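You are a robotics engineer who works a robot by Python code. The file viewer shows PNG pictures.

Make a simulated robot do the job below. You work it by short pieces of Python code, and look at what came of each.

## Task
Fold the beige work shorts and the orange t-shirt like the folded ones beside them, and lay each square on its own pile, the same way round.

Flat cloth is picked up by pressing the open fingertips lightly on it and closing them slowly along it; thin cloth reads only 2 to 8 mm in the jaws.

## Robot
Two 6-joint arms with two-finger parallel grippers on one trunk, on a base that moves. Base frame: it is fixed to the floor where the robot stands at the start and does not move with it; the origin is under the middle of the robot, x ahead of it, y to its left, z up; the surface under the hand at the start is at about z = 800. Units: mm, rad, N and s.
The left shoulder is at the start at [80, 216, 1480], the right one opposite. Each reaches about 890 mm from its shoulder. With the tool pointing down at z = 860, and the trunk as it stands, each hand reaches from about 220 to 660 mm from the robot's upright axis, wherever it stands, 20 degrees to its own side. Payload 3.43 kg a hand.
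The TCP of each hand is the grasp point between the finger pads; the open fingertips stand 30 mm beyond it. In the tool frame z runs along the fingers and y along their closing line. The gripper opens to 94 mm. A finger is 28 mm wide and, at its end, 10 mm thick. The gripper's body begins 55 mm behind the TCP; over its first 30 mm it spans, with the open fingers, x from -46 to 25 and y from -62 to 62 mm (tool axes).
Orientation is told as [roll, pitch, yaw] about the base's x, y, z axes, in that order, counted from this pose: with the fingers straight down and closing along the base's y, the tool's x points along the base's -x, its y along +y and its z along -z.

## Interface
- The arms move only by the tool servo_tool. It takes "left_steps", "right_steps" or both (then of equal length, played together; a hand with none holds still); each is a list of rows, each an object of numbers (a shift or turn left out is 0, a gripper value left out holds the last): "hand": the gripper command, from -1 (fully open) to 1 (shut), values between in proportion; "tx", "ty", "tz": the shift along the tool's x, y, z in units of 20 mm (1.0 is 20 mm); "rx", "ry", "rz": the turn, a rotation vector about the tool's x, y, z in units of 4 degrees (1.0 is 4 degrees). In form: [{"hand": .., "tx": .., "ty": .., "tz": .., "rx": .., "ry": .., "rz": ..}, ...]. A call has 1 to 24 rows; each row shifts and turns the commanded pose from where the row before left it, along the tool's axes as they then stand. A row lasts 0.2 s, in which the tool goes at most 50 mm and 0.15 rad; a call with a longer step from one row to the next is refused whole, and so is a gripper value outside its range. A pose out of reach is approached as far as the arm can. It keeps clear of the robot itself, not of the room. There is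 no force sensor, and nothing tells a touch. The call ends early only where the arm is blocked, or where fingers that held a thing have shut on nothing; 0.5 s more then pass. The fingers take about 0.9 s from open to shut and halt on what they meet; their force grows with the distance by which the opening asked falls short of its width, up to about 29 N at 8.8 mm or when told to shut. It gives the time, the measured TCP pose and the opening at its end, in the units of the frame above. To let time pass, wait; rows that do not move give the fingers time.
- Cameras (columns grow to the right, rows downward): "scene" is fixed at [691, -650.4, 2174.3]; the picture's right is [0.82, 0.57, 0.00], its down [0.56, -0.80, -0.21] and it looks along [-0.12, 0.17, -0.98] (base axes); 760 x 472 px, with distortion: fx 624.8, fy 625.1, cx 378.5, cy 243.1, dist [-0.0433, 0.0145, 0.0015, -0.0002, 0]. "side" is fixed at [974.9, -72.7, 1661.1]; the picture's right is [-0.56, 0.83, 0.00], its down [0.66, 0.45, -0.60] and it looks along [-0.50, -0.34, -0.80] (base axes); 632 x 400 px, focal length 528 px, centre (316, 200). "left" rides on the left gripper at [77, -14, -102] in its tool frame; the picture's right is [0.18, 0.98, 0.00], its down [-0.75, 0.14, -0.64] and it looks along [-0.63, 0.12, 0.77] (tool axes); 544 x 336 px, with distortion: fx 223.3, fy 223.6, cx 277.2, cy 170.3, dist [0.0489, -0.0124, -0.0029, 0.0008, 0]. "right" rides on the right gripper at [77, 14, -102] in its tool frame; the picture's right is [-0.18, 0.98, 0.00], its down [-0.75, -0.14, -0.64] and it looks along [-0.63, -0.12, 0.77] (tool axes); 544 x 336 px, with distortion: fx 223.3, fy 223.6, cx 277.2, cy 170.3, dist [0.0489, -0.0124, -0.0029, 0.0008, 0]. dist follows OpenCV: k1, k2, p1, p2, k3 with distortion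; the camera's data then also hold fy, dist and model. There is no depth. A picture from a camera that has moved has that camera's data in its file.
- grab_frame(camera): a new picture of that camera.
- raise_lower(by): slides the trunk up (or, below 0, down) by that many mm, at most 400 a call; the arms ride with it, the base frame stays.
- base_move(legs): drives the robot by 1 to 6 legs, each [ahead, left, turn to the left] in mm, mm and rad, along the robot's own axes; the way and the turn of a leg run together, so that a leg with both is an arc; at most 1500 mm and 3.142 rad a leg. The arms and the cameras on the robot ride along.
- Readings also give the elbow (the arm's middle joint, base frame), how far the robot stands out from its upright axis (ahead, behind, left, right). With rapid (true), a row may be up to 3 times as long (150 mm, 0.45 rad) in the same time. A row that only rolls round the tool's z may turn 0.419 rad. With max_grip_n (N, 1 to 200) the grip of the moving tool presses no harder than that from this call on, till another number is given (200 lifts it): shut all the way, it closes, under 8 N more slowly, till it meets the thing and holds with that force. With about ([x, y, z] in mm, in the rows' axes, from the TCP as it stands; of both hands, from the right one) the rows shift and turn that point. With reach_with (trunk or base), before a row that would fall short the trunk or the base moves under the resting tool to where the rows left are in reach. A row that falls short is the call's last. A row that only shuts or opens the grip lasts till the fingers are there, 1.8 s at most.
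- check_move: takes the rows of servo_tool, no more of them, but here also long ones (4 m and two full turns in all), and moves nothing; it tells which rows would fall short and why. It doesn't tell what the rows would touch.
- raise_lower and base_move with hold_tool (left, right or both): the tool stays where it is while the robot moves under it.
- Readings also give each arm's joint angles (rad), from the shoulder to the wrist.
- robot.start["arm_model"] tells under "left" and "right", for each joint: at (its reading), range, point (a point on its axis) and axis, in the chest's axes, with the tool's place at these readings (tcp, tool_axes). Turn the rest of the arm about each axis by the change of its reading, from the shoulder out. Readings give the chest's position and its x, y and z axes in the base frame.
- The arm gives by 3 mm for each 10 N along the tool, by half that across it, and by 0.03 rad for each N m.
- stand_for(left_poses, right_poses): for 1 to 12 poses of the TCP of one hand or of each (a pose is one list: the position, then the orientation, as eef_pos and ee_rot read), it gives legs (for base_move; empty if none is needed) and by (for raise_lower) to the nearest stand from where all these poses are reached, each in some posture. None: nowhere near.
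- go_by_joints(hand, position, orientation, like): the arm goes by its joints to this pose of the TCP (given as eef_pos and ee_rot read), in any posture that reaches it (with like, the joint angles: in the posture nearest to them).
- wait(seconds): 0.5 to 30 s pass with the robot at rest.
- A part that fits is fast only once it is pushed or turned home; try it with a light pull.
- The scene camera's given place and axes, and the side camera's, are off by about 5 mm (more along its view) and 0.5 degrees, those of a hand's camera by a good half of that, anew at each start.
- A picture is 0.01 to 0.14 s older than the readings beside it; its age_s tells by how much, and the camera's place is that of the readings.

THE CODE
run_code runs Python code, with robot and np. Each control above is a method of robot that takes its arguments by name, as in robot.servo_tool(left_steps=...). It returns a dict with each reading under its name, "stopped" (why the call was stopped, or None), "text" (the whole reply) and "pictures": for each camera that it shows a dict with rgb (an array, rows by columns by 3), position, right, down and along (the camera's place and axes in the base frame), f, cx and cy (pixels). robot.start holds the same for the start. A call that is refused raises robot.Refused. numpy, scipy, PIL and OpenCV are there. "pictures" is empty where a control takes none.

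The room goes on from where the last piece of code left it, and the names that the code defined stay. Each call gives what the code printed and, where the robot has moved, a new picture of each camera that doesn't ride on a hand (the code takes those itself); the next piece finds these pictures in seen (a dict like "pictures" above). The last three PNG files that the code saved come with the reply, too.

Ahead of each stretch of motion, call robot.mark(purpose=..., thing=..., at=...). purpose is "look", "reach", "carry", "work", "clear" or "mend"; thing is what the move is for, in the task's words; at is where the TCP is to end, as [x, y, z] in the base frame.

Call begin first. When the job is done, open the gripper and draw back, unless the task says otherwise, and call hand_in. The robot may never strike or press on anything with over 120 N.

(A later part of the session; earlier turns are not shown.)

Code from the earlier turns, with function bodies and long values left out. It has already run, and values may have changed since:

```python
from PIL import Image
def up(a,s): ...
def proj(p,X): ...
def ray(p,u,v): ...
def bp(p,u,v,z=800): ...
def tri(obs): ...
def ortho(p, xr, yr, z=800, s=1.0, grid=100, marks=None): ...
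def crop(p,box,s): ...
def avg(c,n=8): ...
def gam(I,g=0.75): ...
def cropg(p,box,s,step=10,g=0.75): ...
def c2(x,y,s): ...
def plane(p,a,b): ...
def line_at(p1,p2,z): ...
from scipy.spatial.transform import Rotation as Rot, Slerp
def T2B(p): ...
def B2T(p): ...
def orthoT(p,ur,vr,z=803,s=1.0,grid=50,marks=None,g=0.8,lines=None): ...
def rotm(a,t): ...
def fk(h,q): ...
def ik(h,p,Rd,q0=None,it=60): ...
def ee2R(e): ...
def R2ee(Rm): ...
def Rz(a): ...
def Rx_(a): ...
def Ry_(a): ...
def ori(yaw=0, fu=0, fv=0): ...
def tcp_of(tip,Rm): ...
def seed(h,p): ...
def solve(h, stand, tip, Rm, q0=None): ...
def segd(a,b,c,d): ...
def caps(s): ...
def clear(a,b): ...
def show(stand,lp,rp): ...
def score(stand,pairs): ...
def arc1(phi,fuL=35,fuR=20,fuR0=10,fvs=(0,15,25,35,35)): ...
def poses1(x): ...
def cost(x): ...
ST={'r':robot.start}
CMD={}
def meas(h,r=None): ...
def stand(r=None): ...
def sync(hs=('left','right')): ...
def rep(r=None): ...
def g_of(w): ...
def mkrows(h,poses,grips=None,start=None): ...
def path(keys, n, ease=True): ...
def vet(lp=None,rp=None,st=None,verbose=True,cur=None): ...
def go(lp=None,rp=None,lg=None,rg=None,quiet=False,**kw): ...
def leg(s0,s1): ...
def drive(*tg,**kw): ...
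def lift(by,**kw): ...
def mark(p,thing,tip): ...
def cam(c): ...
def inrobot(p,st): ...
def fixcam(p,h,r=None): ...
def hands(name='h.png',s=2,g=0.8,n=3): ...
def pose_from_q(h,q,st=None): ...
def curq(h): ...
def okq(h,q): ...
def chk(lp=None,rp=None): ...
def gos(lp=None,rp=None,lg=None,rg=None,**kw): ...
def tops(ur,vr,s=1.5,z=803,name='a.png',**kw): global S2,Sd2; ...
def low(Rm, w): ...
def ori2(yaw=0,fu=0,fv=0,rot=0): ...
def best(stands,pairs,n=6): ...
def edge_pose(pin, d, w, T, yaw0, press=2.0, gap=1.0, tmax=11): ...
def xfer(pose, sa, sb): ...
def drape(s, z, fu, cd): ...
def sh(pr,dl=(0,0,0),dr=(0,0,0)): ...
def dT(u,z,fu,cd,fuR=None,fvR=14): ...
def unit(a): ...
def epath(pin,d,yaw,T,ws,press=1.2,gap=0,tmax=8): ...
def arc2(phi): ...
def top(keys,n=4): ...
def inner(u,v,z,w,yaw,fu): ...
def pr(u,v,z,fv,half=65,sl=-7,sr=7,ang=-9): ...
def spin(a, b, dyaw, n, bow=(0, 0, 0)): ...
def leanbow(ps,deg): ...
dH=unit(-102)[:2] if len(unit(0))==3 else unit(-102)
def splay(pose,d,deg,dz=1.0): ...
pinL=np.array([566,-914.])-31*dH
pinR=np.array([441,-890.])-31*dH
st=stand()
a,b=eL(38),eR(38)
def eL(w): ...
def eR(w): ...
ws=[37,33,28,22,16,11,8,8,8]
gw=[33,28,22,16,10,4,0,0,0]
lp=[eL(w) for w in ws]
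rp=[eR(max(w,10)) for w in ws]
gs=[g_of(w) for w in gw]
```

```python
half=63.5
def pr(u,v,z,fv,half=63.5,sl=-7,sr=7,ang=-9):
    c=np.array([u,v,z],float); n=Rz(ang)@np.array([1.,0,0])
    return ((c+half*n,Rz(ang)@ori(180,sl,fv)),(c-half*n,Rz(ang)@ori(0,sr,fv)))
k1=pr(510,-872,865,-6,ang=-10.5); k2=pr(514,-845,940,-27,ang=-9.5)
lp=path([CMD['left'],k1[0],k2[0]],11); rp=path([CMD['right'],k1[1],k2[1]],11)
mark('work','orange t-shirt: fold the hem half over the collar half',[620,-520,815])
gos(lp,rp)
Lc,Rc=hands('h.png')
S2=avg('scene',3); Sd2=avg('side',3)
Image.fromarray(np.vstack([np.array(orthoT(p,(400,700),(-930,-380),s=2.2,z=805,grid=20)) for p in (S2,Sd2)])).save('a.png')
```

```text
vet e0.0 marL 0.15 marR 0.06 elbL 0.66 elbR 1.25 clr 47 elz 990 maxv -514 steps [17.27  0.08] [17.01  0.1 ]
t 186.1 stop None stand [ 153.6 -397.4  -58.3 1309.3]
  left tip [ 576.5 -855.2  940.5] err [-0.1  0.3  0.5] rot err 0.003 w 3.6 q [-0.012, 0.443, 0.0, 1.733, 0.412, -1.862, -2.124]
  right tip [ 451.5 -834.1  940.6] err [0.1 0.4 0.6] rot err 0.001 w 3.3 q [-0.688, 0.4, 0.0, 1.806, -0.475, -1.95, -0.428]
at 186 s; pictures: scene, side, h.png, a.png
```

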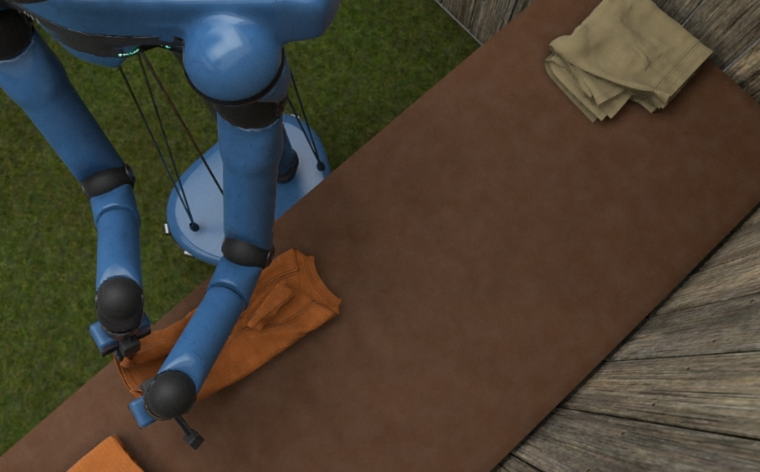

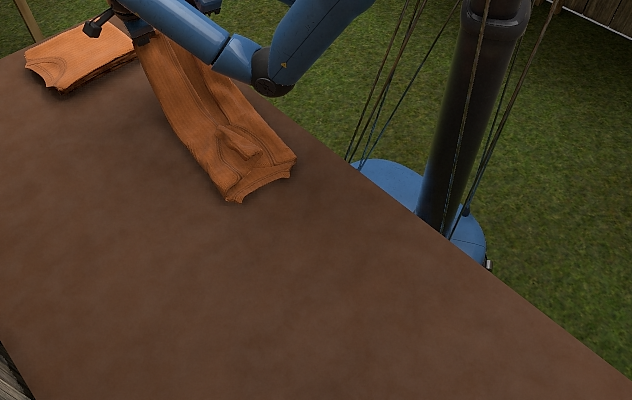

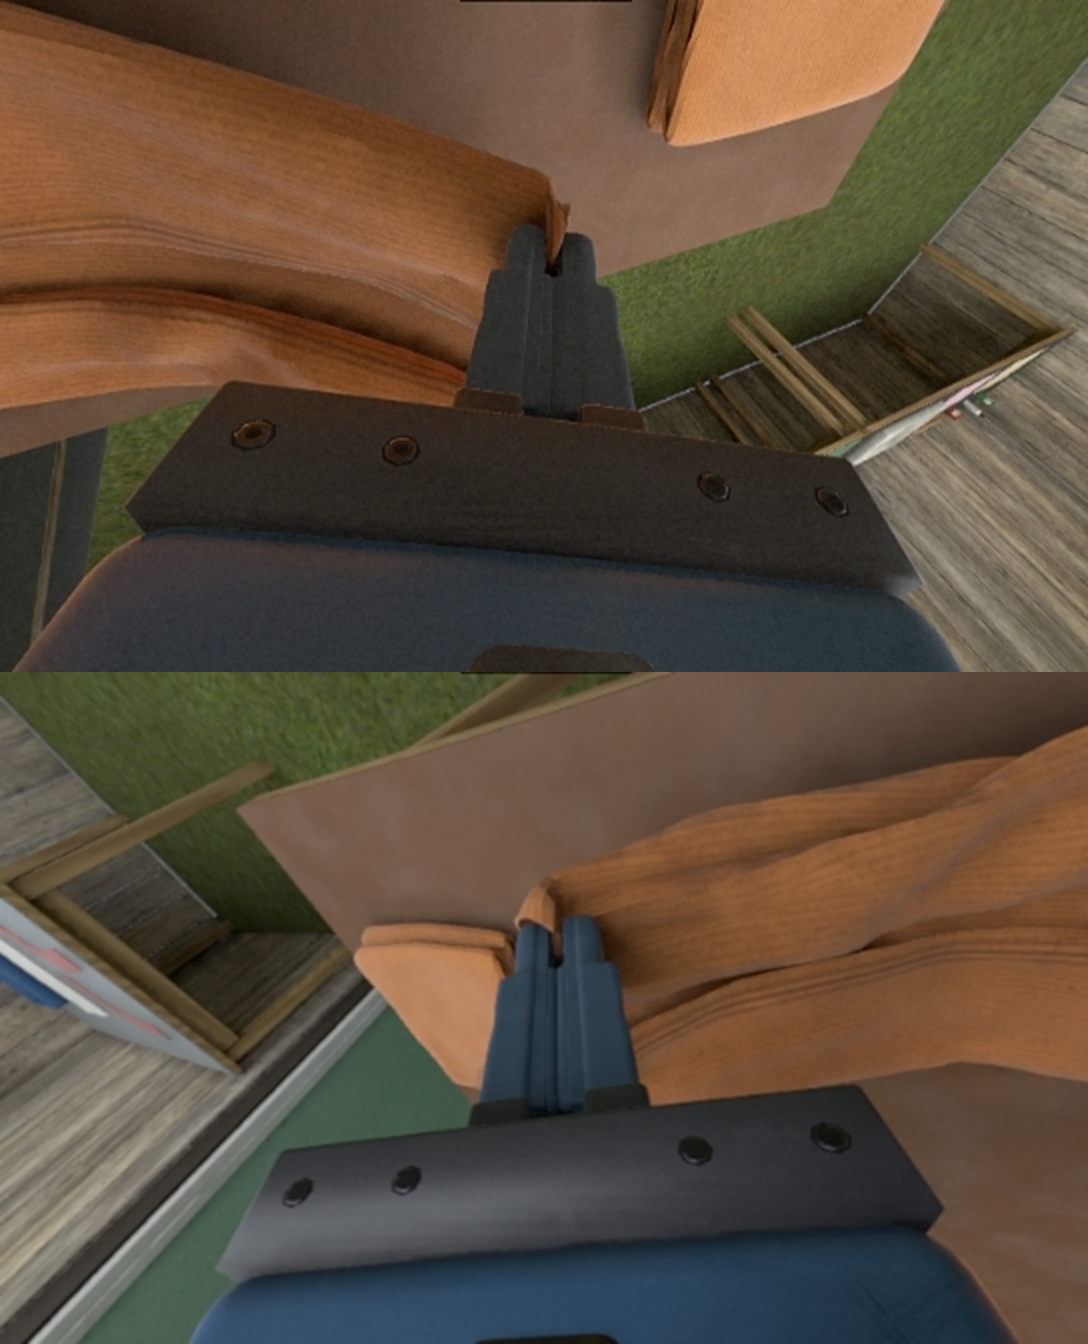

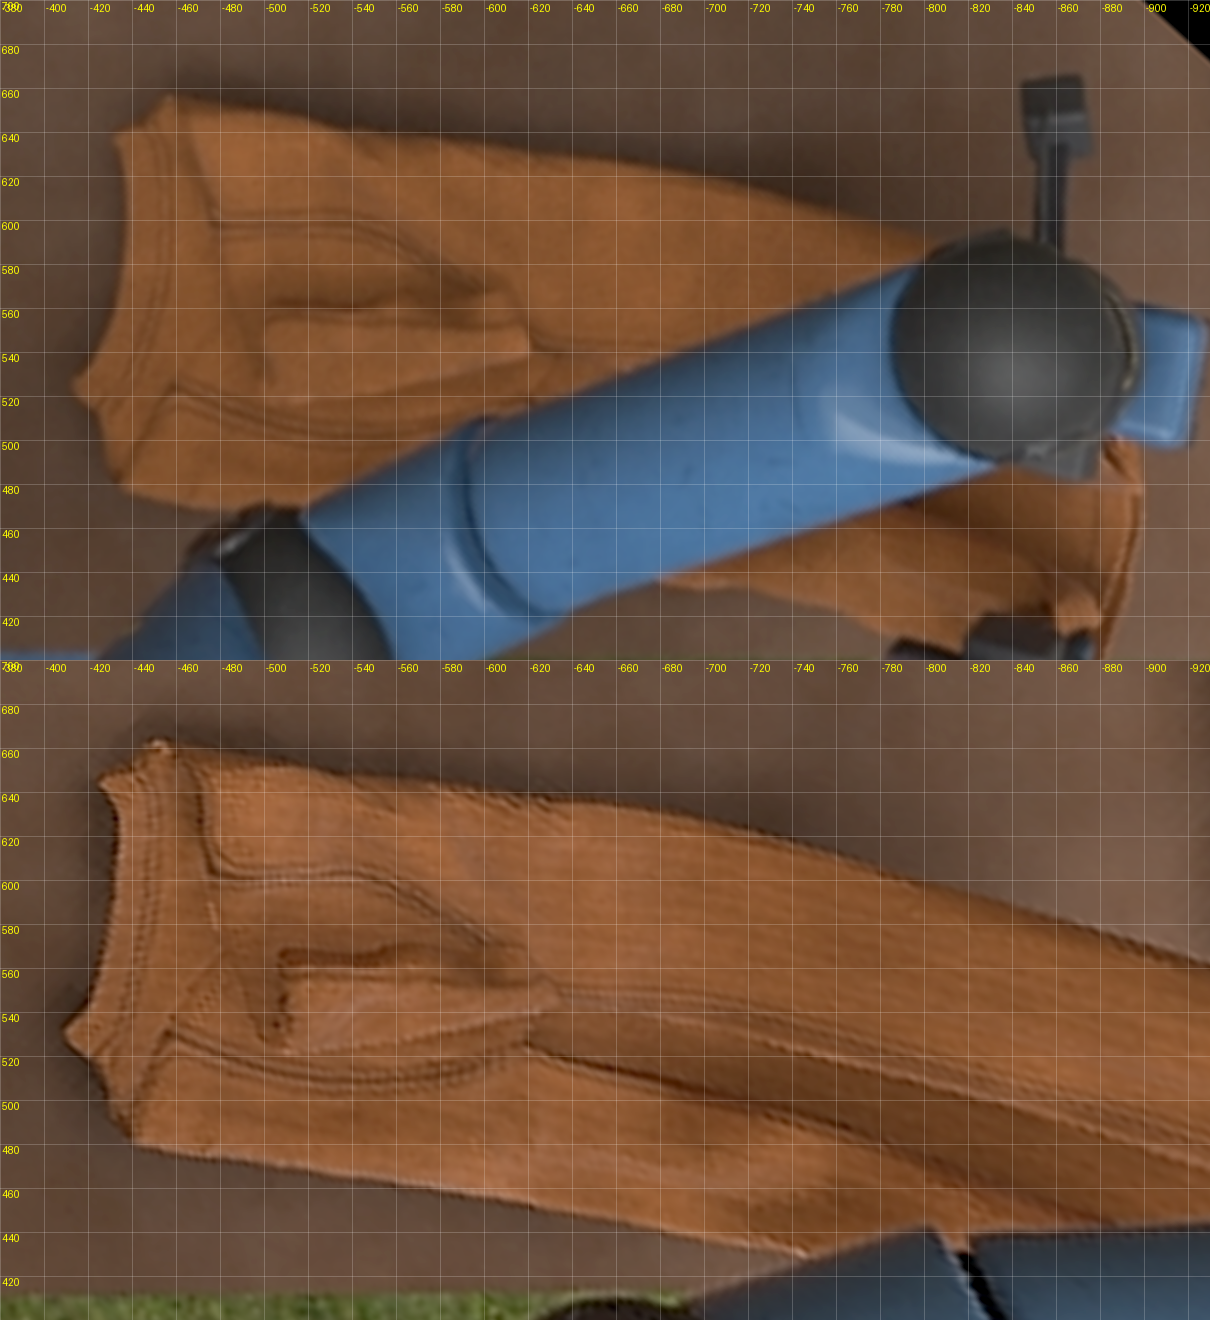

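```python
s2=(195,-84,-58.3,1309.3)
for P in (pr(570,-500,885,-30,ang=-8),pr(578,-460,818,-32,ang=-8),pr(581,-435,850,-30,ang=-8)): print(show(s2,*P))
r=drive(s2[:3])
r=robot.wait(seconds=0.5); ST['r']=r; sync(); rep()
Lc,Rc=hands('h.png')
S2=avg('scene',3); Sd2=avg('side',3)
Image.fromarray(np.vstack([np.array(orthoT(p,(420,720),(-800,-330),s=2.2,z=805,grid=20)) for p in (S2,Sd2)])).save('a.png')
```

```text
L e0 q[ 0.07  0.3   1.75  0.45 -1.72 -2.22] m0.29 elz974 | R e0 q[-0.78  0.33  1.7  -0.52 -1.8  -0.31] m0.20 elz979 | clr 37
L e0 q[ 0.15  0.16  1.71  0.49 -1.57 -2.38] m0.43 elz958 | R e0 q[-0.89  0.29  1.54 -0.56 -1.67 -0.13] m0.09 elz972 | clr 21
L e0 q[ 0.19  0.15  1.83  0.48 -1.72 -2.34] m0.29 elz957 | R e0 q[-0.93  0.31  1.63 -0.54 -1.78 -0.14] m0.05 elz975 | clr 21
t 188.8 stop None stand [ 189.3  -86.7  -58.2 1309.3]
  left tip [ 613.1 -543.5  939.3] err [0. 0. 0.] rot err 0.000 w 3.6 q [-0.012, 0.445, 0.0, 1.731, 0.412, -1.861, -2.126]
  right tip [ 487.9 -522.4  939.4] err [0. 0. 0.] rot err 0.000 w 3.3 q [-0.688, 0.4, 0.0, 1.805, -0.473, -1.948, -0.428]
t 189.4 stop None stand [ 189.3  -85.5  -58.2 1309.3]
  left tip [ 613.2 -542.7  939.7] err [0. 0. 0.] rot err 0.000 w 3.6 q [-0.012, 0.443, 0.0, 1.733, 0.412, -1.861, -2.126]
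  right tip [ 488.1 -521.5  939.9] err [0. 0. 0.] rot err 0.000 w 3.3 q [-0.688, 0.4, 0.0, 1.805, -0.473, -1.948, -0.428]
at 190 s; pictures: scene, side, h.png, a.png
```

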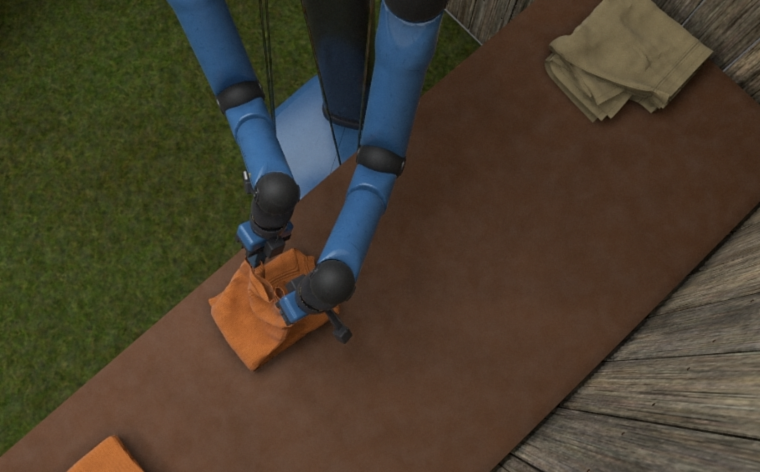

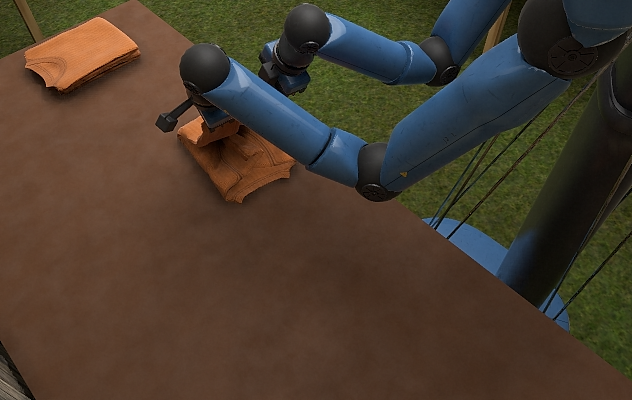

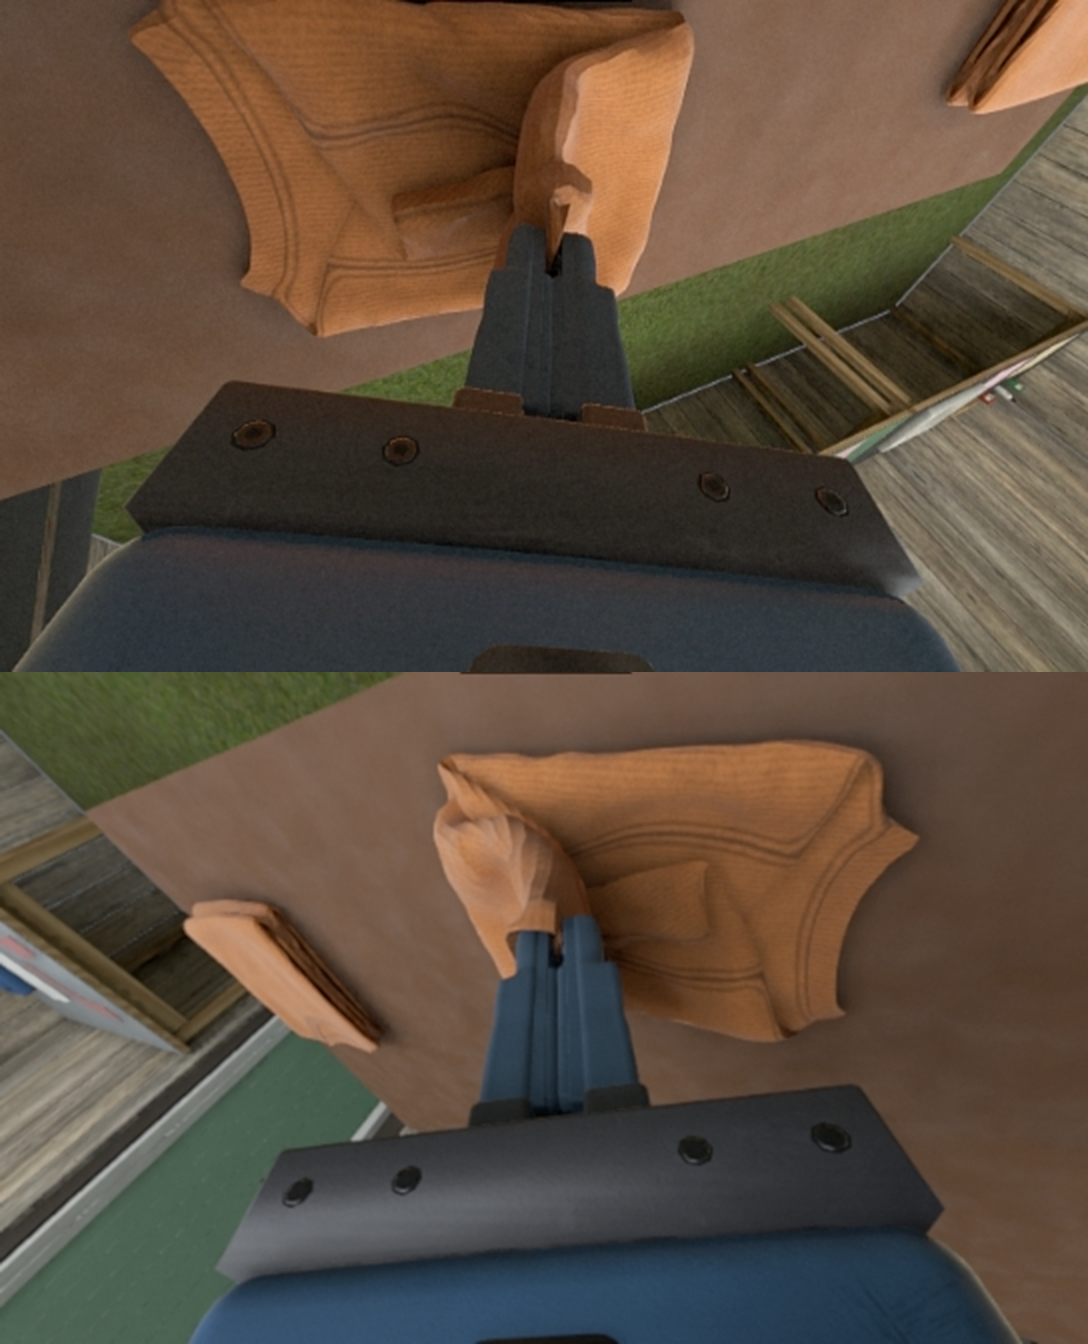

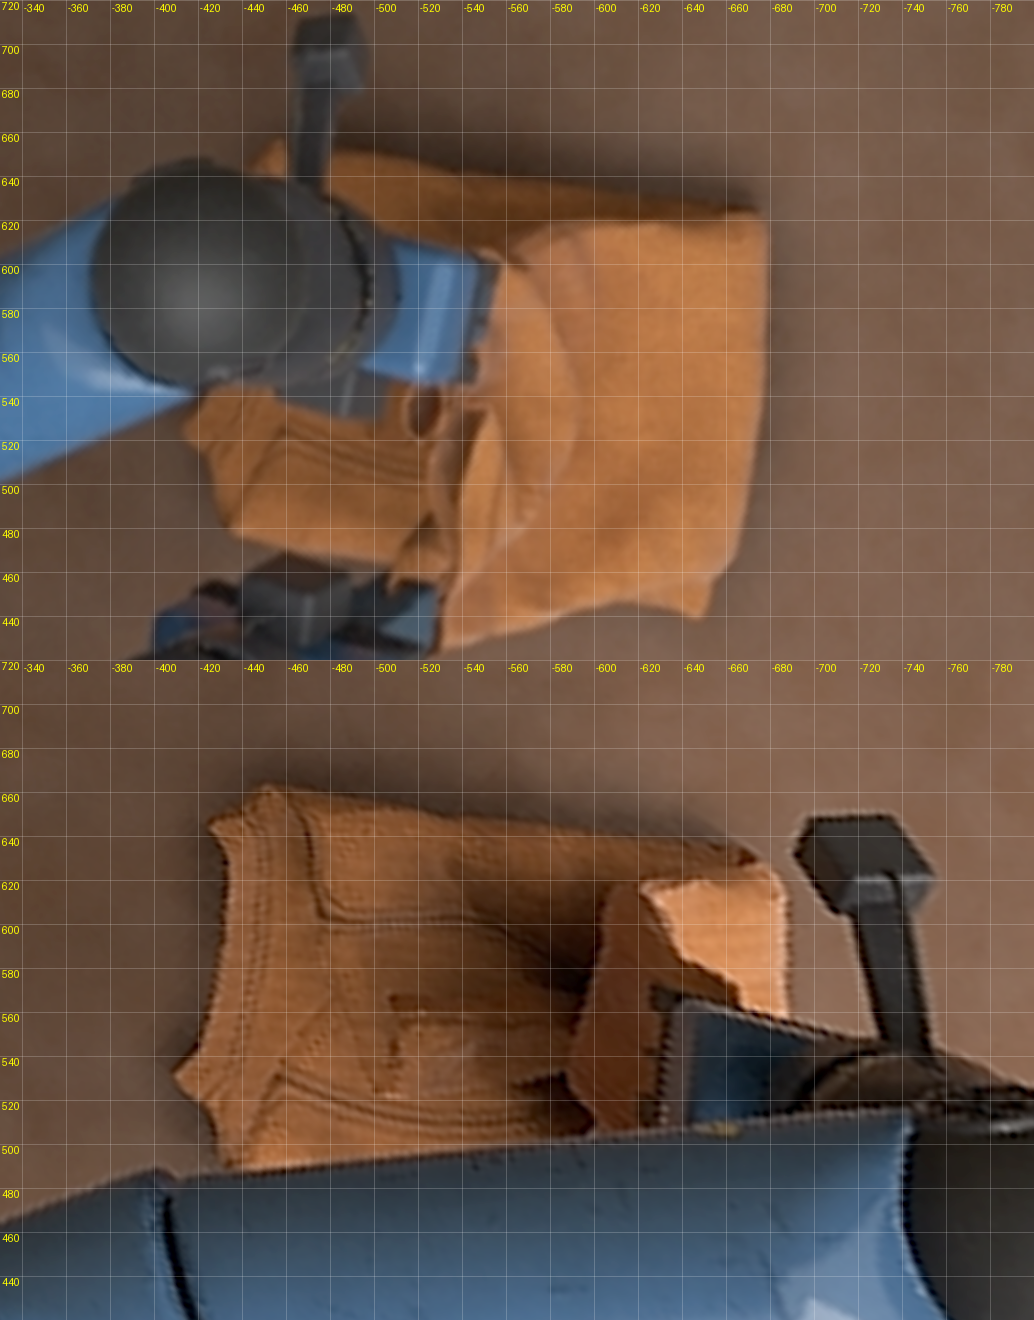

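```python
k1=pr(570,-487,887,-30,half=64.5,ang=-8); k2=pr(578,-461,821,-31,half=65,ang=-8)
lp=path([CMD['left'],k1[0],k2[0]],10); rp=path([CMD['right'],k1[1],k2[1]],10)
gos(lp,rp)
Lc,Rc=hands('h.png')
S2=avg('scene',3); Sd2=avg('side',3)
Image.fromarray(np.vstack([np.array(orthoT(p,(420,720),(-800,-330),s=2.2,z=812,grid=20)) for p in (S2,Sd2)])).save('a.png')
```

```text
vet e0.2 marL 0.16 marR 0.07 elbL 1.69 elbR 1.54 clr 22 elz 960 maxv -118 steps [1.804e+01 1.000e-02] [17.75  0.02]
t 192.2 stop None stand [ 189.3  -84.1  -58.2 1309.3]
  left tip [ 642.3 -469.   822. ] err [-0.1  1.   1. ] rot err 0.006 w 3.6 q [0.155, 0.185, 0.0, 1.698, 0.48, -1.595, -2.37]
  right tip [ 513.9 -451.2  821.4] err [0.2 0.8 0.4] rot err 0.005 w 3.3 q [-0.878, 0.297, 0.0, 1.541, -0.538, -1.676, -0.134]
at 194 s; pictures: scene, side, h.png, a.png
```

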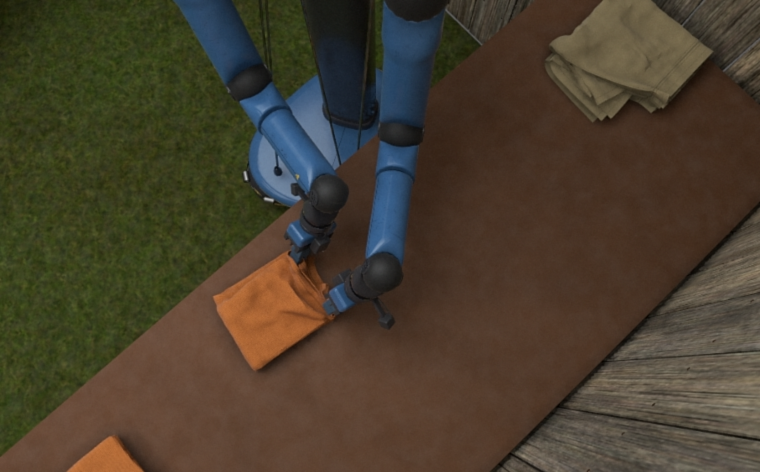

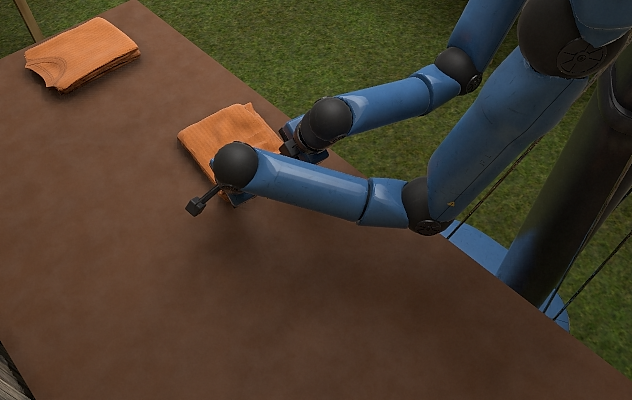

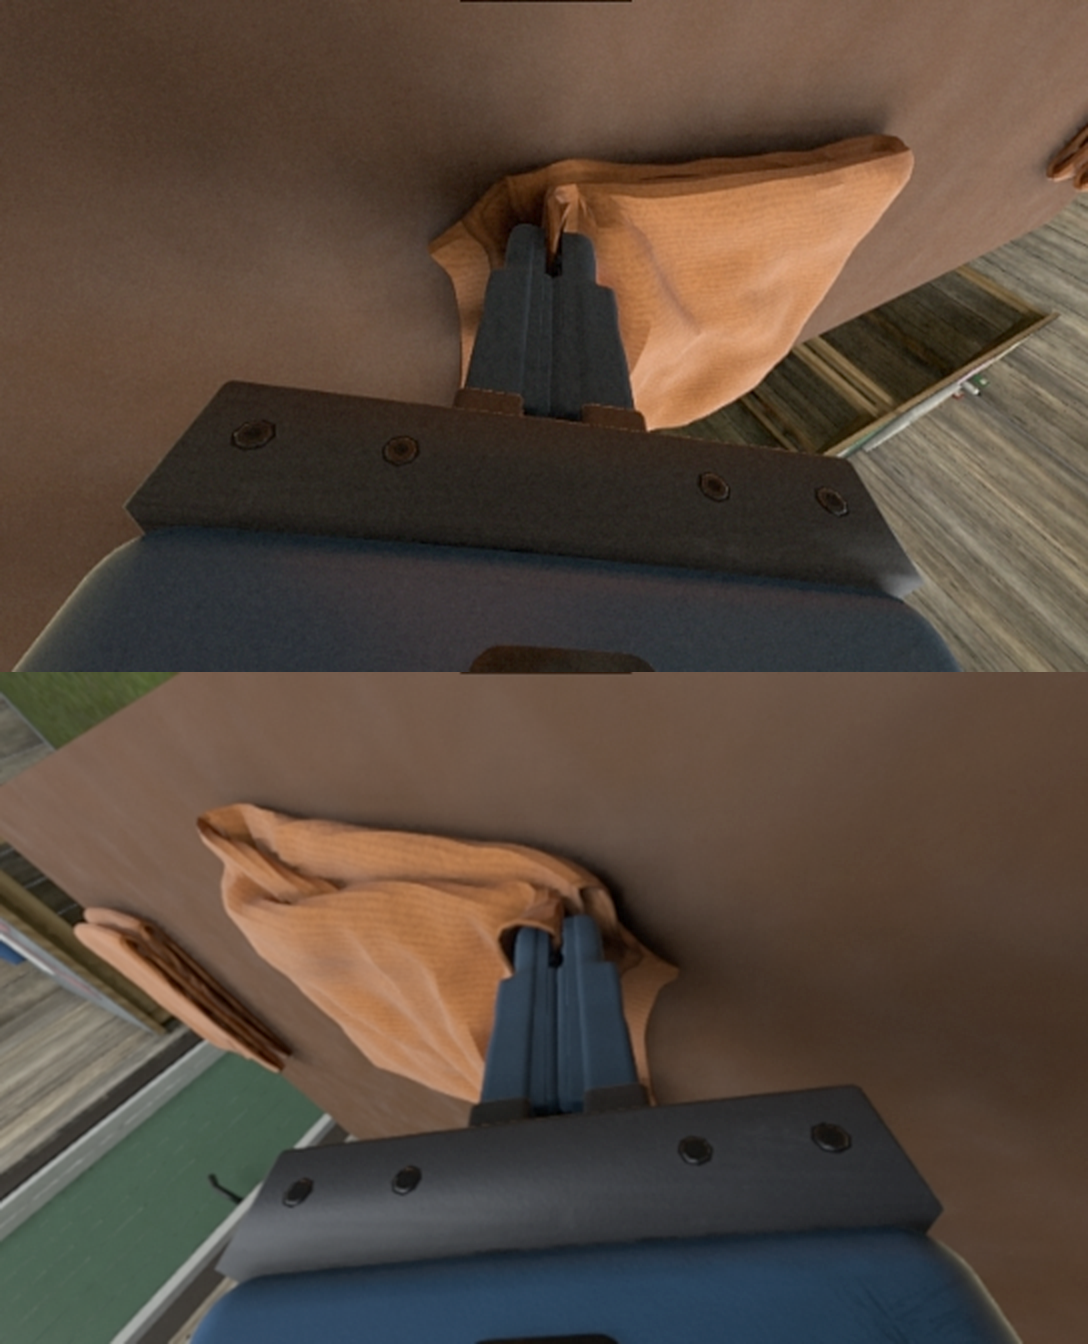

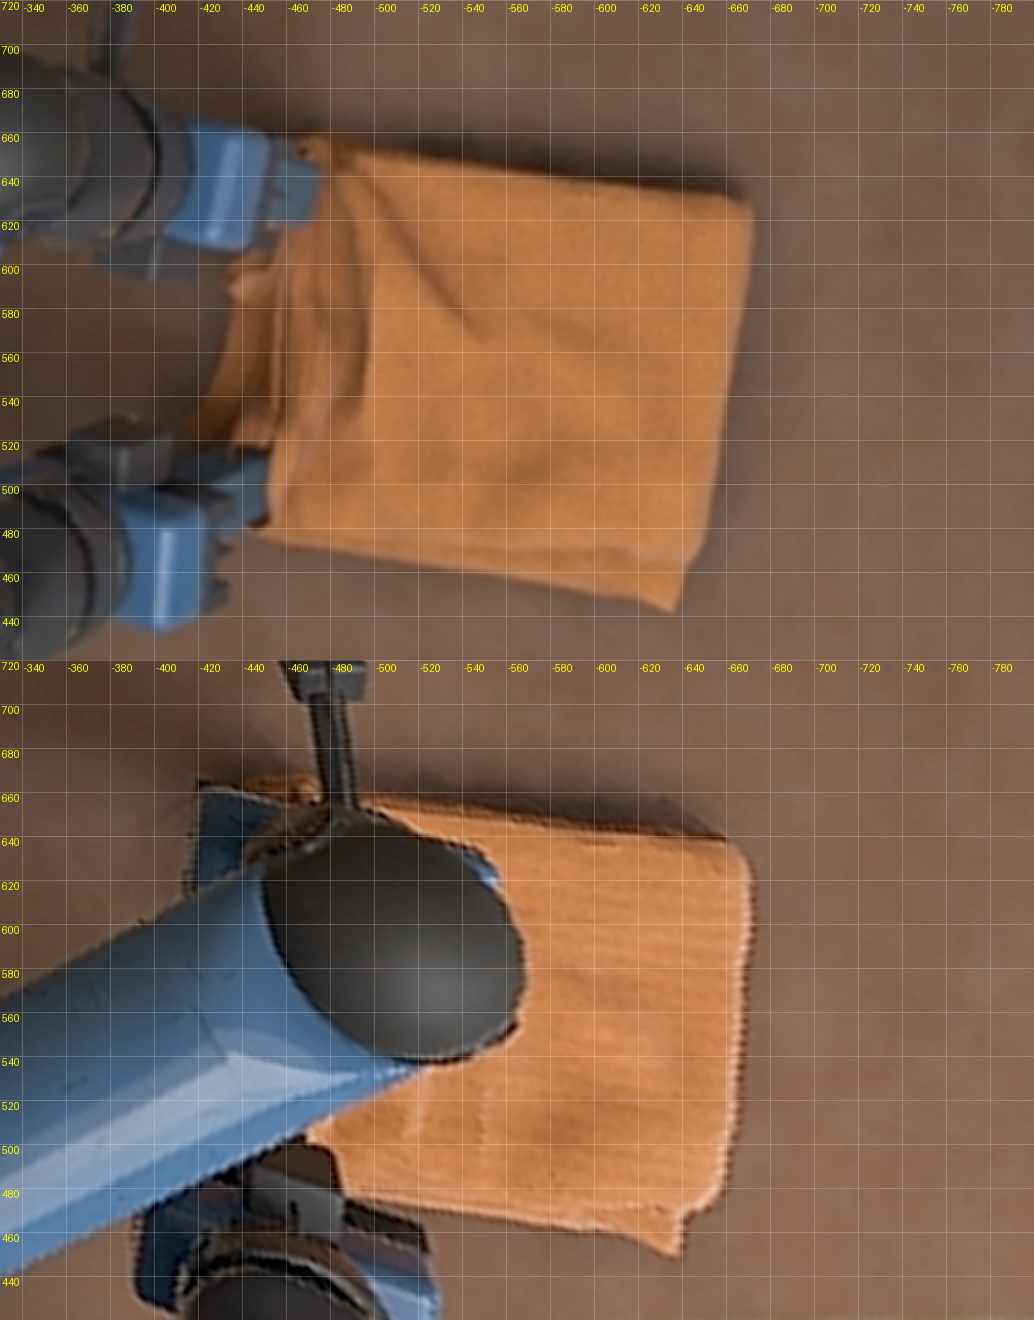

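```python
ax=unit(82); ax=np.array([ax[0],ax[1],0.])
def outer(p0,s,z,w,fv,yaw,sp):
    Rm=Rz(-8)@ori(yaw,sp,fv); d=ax*np.cos(np.radians(fv))+np.array([0,0,np.sin(np.radians(fv))])
    p=np.array([p0[0],p0[1],z])+ax*s
    return (p+d*w/2,Rm)
pl,pr_=CMD['left'][0].copy(),CMD['right'][0].copy()
rows=[(-1,822,7,-28),(0,822,14,-23),(2,822,18,-18),(7,820.5,18,-14),(14,819,18,-12),(22,818,18,-12),(30,818,18,-12),(35,826,18,-13),(34,848,18,-15),(26,872,18,-17)]
lp=[outer(pl,s,z-2,w,f,180,-6) for s,z,w,f in rows]; rp=[outer(pr_,s,z+0.5,w,f,0,6) for s,z,w,f in rows]
print([round(p[0][2]-low(p[1],r_[2]),1) for p,r_ in zip(lp,rows)])
o=vet(lp,rp); print(o[:,[1,2,5]].round(2).T); print(chk(lp,rp))
```

```text
[np.float64(811.9), np.float64(810.3), np.float64(810.9), np.float64(811.1), np.float64(810.5), np.float64(809.5), np.float64(809.5), np.float64(817.0), np.float64(838.2), np.float64(861.3)]
vet e0.2 marL 0.08 marR 0.10 elbL 1.63 elbR 1.53 clr 21 elz 961 maxv -121 steps [24.46  0.09] [24.46  0.09]
[[ 0.39  0.32  0.26  0.21  0.18  0.17  0.16  0.15  0.11  0.08]
 [ 0.12  0.15  0.18  0.21  0.21  0.19  0.17  0.16  0.14  0.1 ]
 [20.89 23.92 26.88 28.75 28.94 27.66 26.43 25.71 26.71 29.16]]
True
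at 197 s; pictures: scene, side
```

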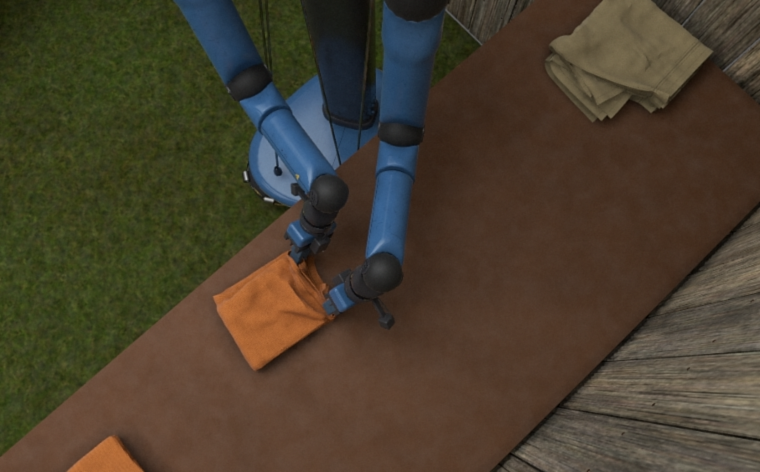

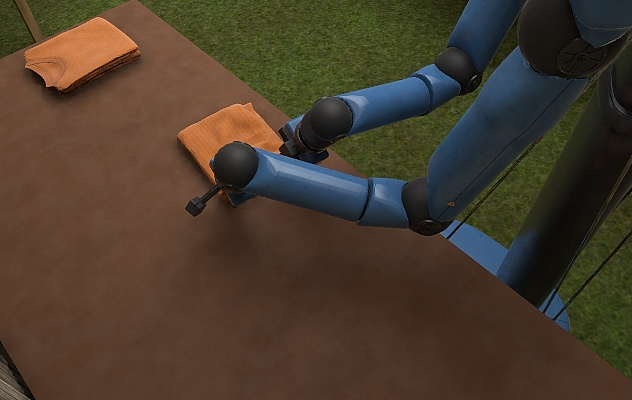

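```python
lp=[CMD['left']]+lp; rp=[CMD['right']]+rp; gs=[g_of(18)]*len(lp)
mark('clear','orange t-shirt: hem',lp[-1][0])
gos(lp,rp,gs,gs)
Lc,Rc=hands('h.png')
S2=avg('scene',3); Sd2=avg('side',3)
Image.fromarray(np.vstack([np.array(orthoT(p,(420,720),(-800,-330),s=2.2,z=812,grid=20)) for p in (S2,Sd2)])).save('a.png')
```

```text
vet e0.2 marL 0.08 marR 0.10 elbL 1.63 elbR 1.53 clr 21 elz 960 maxv -117 steps [24.46  0.09] [24.46  0.09]
t 204.7 stop None stand [ 189.3  -84.1  -58.2 1309.3]
  left tip [ 647.1 -434.3  867.7] err [-0.1  1.5  0.3] rot err 0.003 w 17.4 q [0.122, 0.262, 0.0, 1.817, 0.311, -1.934, -2.274]
  right tip [ 518.  -416.5  870.5] err [-0.4  1.1  0.6] rot err 0.003 w 18.3 q [-0.843, 0.358, 0.0, 1.682, -0.311, -1.906, -0.173]
at 205 s; pictures: scene, side, h.png, a.png
```

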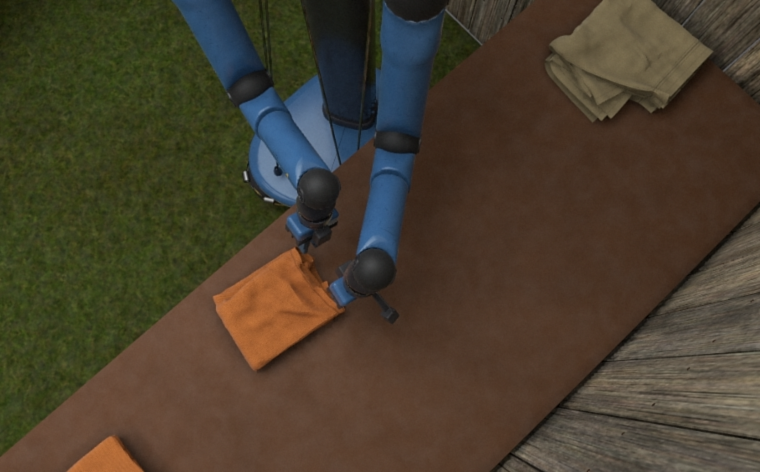

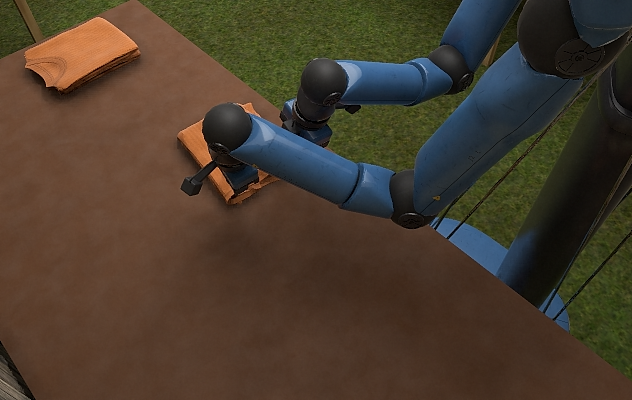

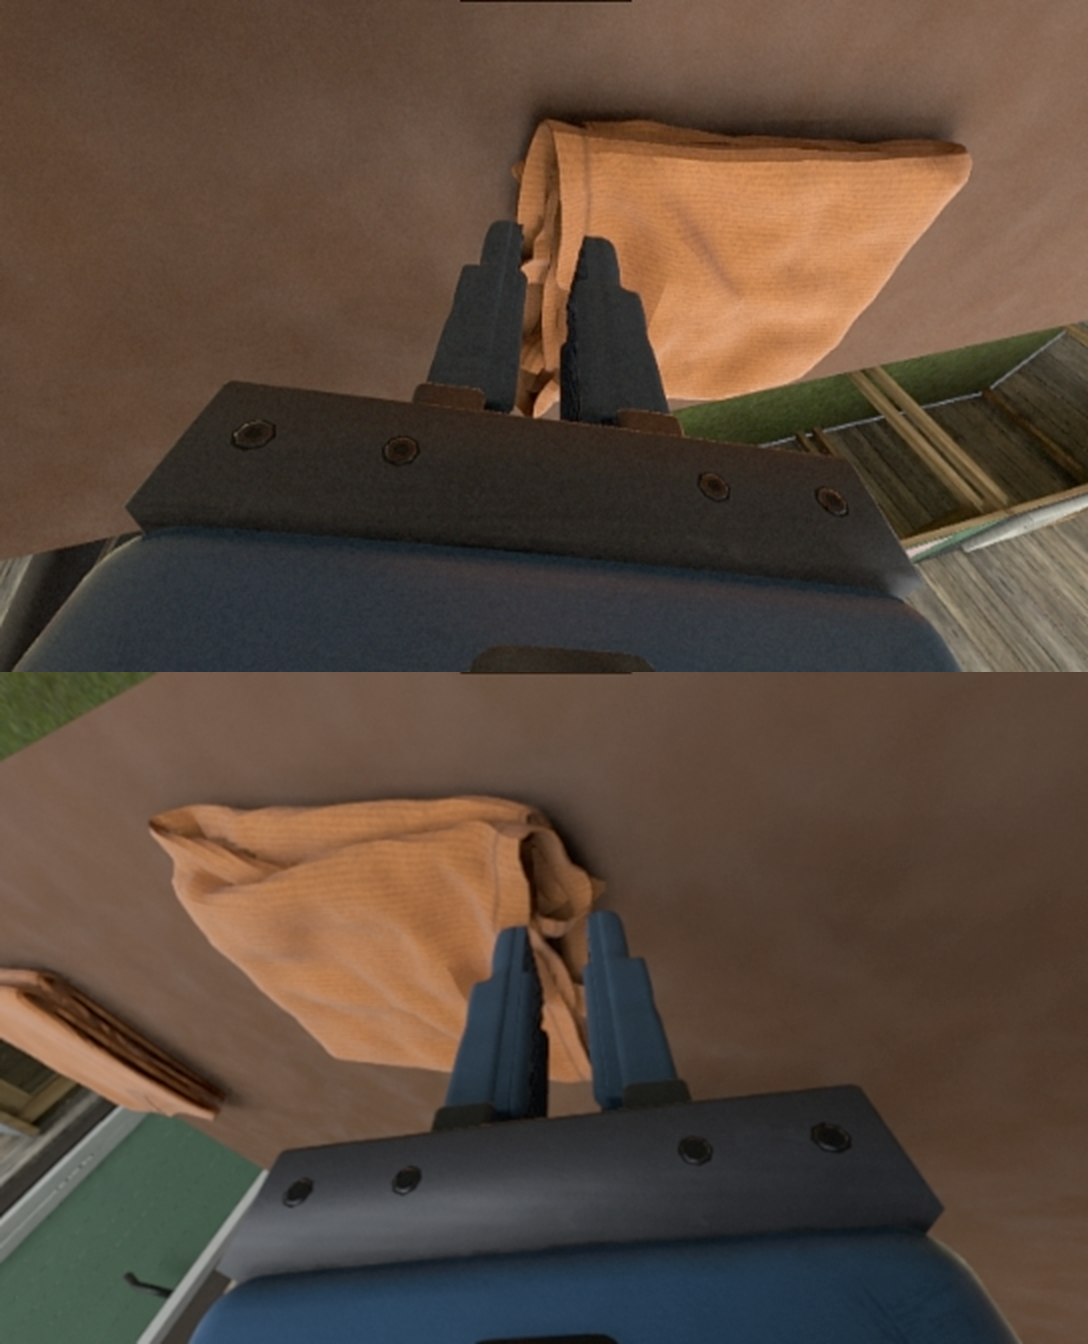

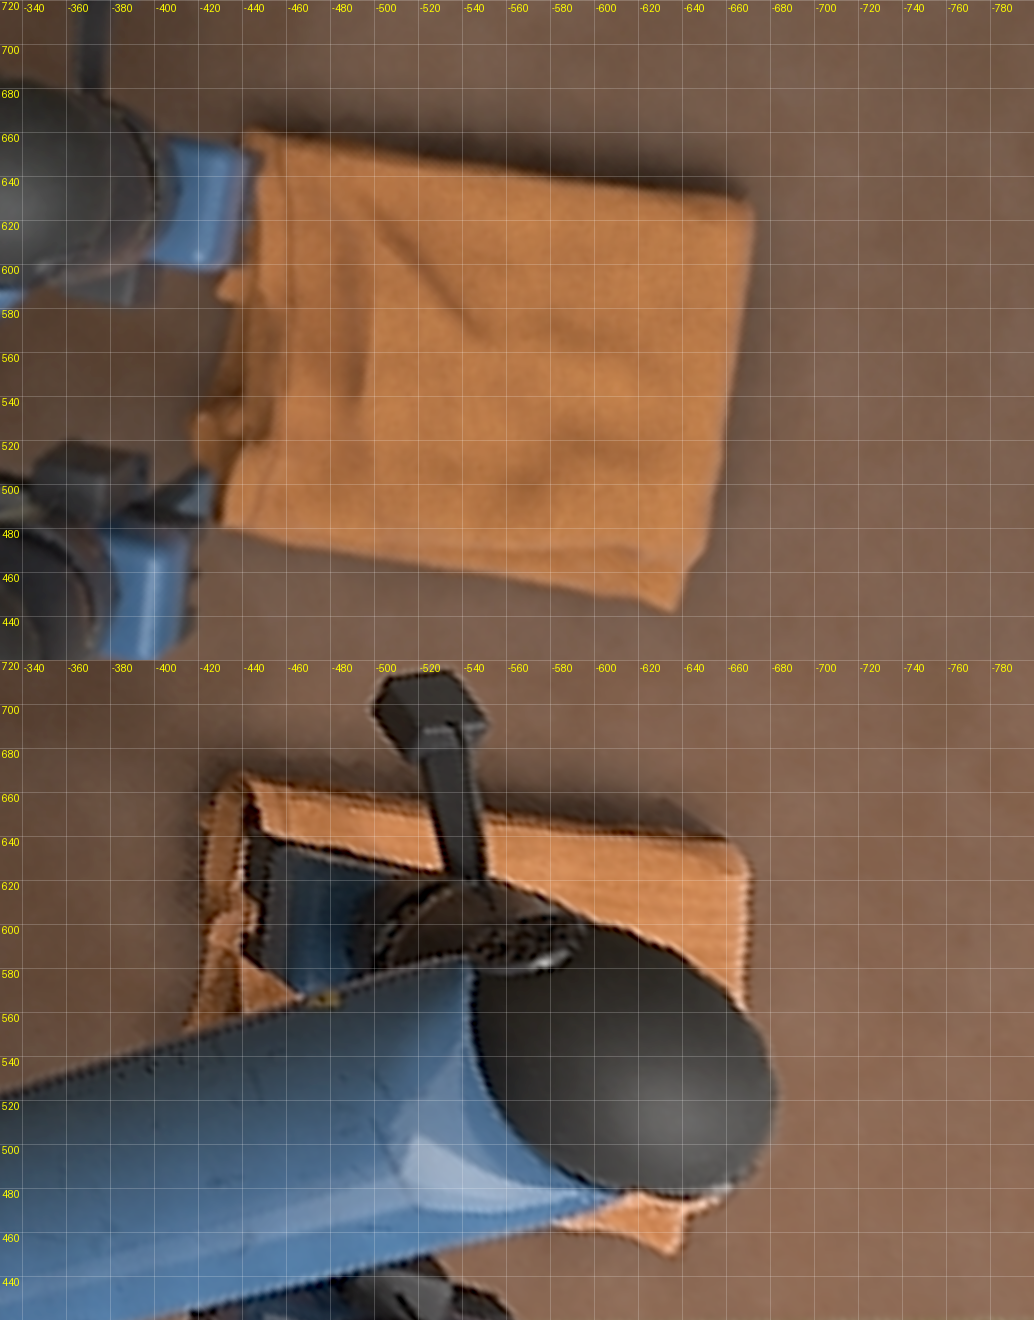

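```python
ims=[np.array(orthoT(p,(-1200,1200),(-2800,200),s=0.2,z=0,grid=400)) for p in (S2,Sd2,Lc,Rc)]
Image.fromarray(np.vstack([np.hstack(ims[:2]),np.hstack(ims[2:])])).save('a.png')
def pf(u,v,z,fu,half=66,sp=6,ang=1):
    c=np.array([u,v,z],float); n=Rz(ang)@np.array([0,1.,0])
    return ((c+half*n,Rz(ang)@ori(270,fu,-sp)),(c-half*n,Rz(ang)@ori(90,fu,sp)))
print('pinch'); P=[pr(548,-645,808,f,half=64,sl=-5,sr=5,ang=-8) for f in (14,22)]
sP=best([(u,v,h,z) for u in (170,192) for v in (-180,-220,-260,-300) for h in (-45,-52,-58,-65) for z in (1309,1360)],P,5)
print(show(sP,*P[0]),show(sP,*P[1]),sep='\n')
print('pile'); P=[pf(815,-1071,1085,22),pf(805,-1071,1037,25),pf(680,-1071,945,35),pf(557,-1071,848,48),pf(510,-1071,850,35),pf(500,-1071,920,30)]
sF=best([(u,v,h,z) for u in (70,100) for v in (-1070,-1000) for h in (0,-8) for z in (1350,1400,1450,1500)],P,6)
for p in P: print(show(sF,*p))
```

```text
pinch
(0.13, (192, -180, -65, 1309))
(0.12, (192, -220, -58, 1309))
(0.12, (192, -220, -65, 1360))
(0.11, (192, -260, -58, 1360))
(0.1, (170, -220, -58, 1309))
L e0 q[-0.08  0.73  0.87 -0.04 -1.85 -2.06] m0.15 elz1064 | R e0 q[-0.45  0.58  1.14  0.26 -1.76 -0.49] m0.25 elz1026 | clr 45
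L e0 q[-0.11  0.91  0.49 -0.09 -1.78 -2.02] m0.23 elz1116 | R e0 q[-0.41  0.64  1.    0.37 -1.77 -0.52] m0.24 elz1041 | clr 49
pile
(0.13, (70, -1070, 0, 1350))
(0.13, (70, -1070, 0, 1400))
(0.13, (70, -1070, 0, 1450))
(0.13, (70, -1070, 0, 1500))
(0.13, (70, -1070, -8, 1350))
(0.13, (70, -1070, -8, 1400))
L e0 q[-0.22  0.9   1.27  0.01 -1.77 -1.31] m0.24 elz1154 | R e0 q[-0.21  0.9   1.26  0.02 -1.77 -1.35] m0.24 elz1155 | clr 54
L e0 q[-0.23  0.77  1.35 -0.01 -1.67 -1.3 ] m0.34 elz1116 | R e0 q[-0.22  0.77  1.34  0.01 -1.66 -1.34] m0.34 elz1117 | clr 53
L e0 q[-0.33  0.24  1.86 -0.11 -1.49 -1.22] m0.51 elz1007 | R e0 q[-0.31  0.25  1.86 -0.08 -1.49 -1.27] m0.52 elz1008 | clr 50
L e0 q[-0.54 -0.24  1.97 -0.41 -0.99 -0.88] m0.44 elz989 | R e0 q[-0.5  -0.25  1.98 -0.36 -0.96 -0.95] m0.48 elz990 | clr 45
L e0 q[-0.54 -0.25  2.1  -0.24 -1.28 -0.98] m0.44 elz990 | R e0 q[-0.51 -0.26  2.1  -0.2  -1.26 -1.04] m0.46 elz990 | clr 50
L e0 q[-0.52 -0.17  2.29 -0.18 -1.62 -1.06] m0.27 elz987 | R e0 q[-0.49 -0.17  2.29 -0.15 -1.61 -1.11] m0.27 elz987 | clr 52
at 205 s; pictures: a.png
```

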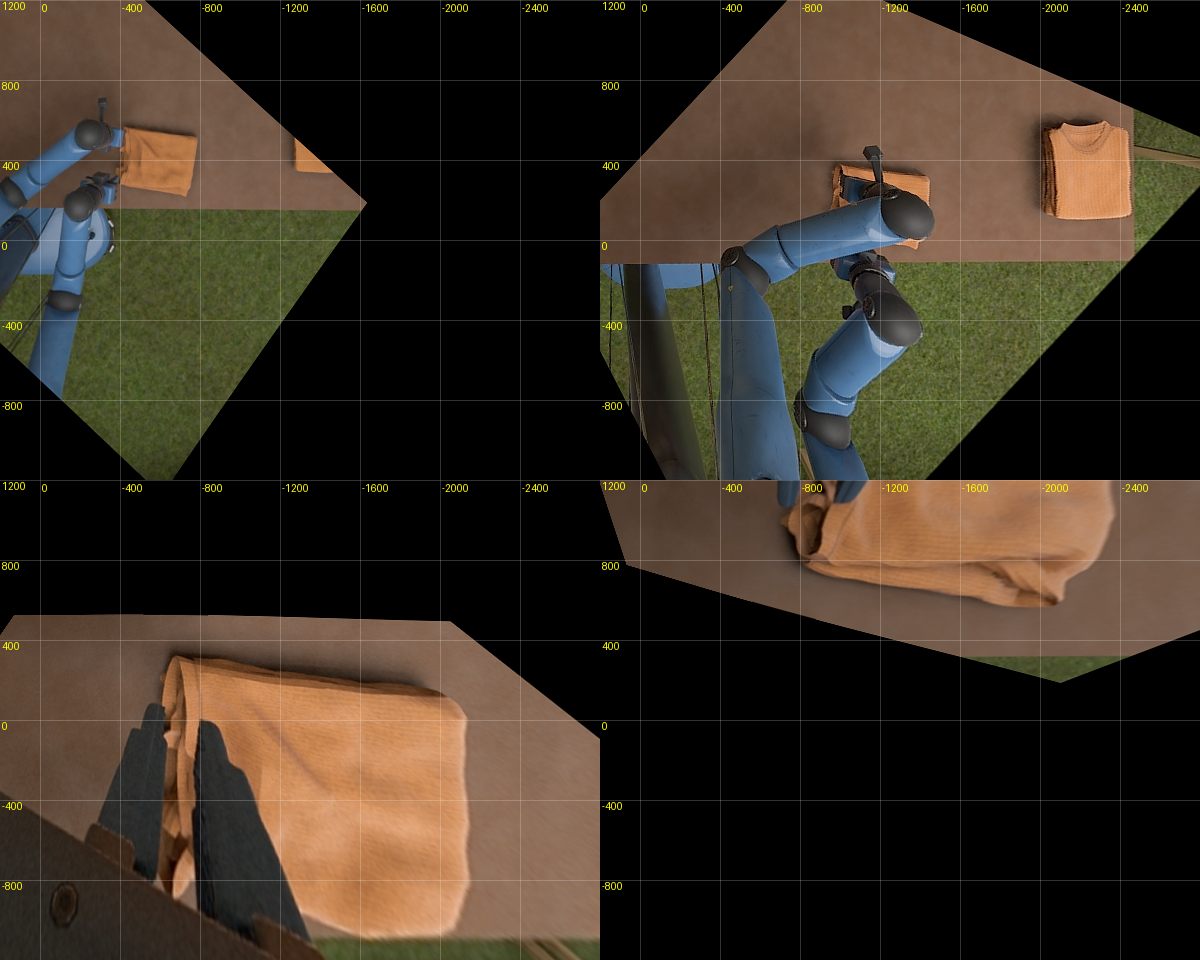

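```python
mark('reach','orange t-shirt: cross fold',[612,-655,808])
r=drive((190,-222,-58.2))
r=robot.wait(seconds=0.5); ST['r']=r; sync(); rep()
Lc,Rc=hands('h.png')
S2=avg('scene',3)
Image.fromarray(np.hstack([np.array(orthoT(p,(420,680),(-720,-560),s=2.8,z=810,grid=20)) for p in (Lc,Rc,S2)])).save('a.png')
```

```text
t 206.9 stop None stand [ 190.1 -224.5  -58.1 1309.3]
  left tip [ 647.8 -574.2  867.9] err [0. 0. 0.] rot err 0.000 w 17.4 q [0.12, 0.264, 0.0, 1.817, 0.311, -1.934, -2.272]
  right tip [ 519.3 -556.4  870. ] err [0. 0. 0.] rot err 0.000 w 18.3 q [-0.841, 0.36, 0.0, 1.682, -0.311, -1.904, -0.173]
t 207.4 stop None stand [ 190.2 -223.6  -58.1 1309.3]
  left tip [ 648.  -573.5  868.1] err [0. 0. 0.] rot err 0.000 w 17.4 q [0.12, 0.264, 0.0, 1.817, 0.311, -1.934, -2.272]
  right tip [ 519.4 -555.7  870.2] err [0. 0. 0.] rot err 0.000 w 18.3 q [-0.841, 0.36, 0.0, 1.682, -0.311, -1.904, -0.173]
at 207 s; pictures: scene, side, h.png, a.png
```

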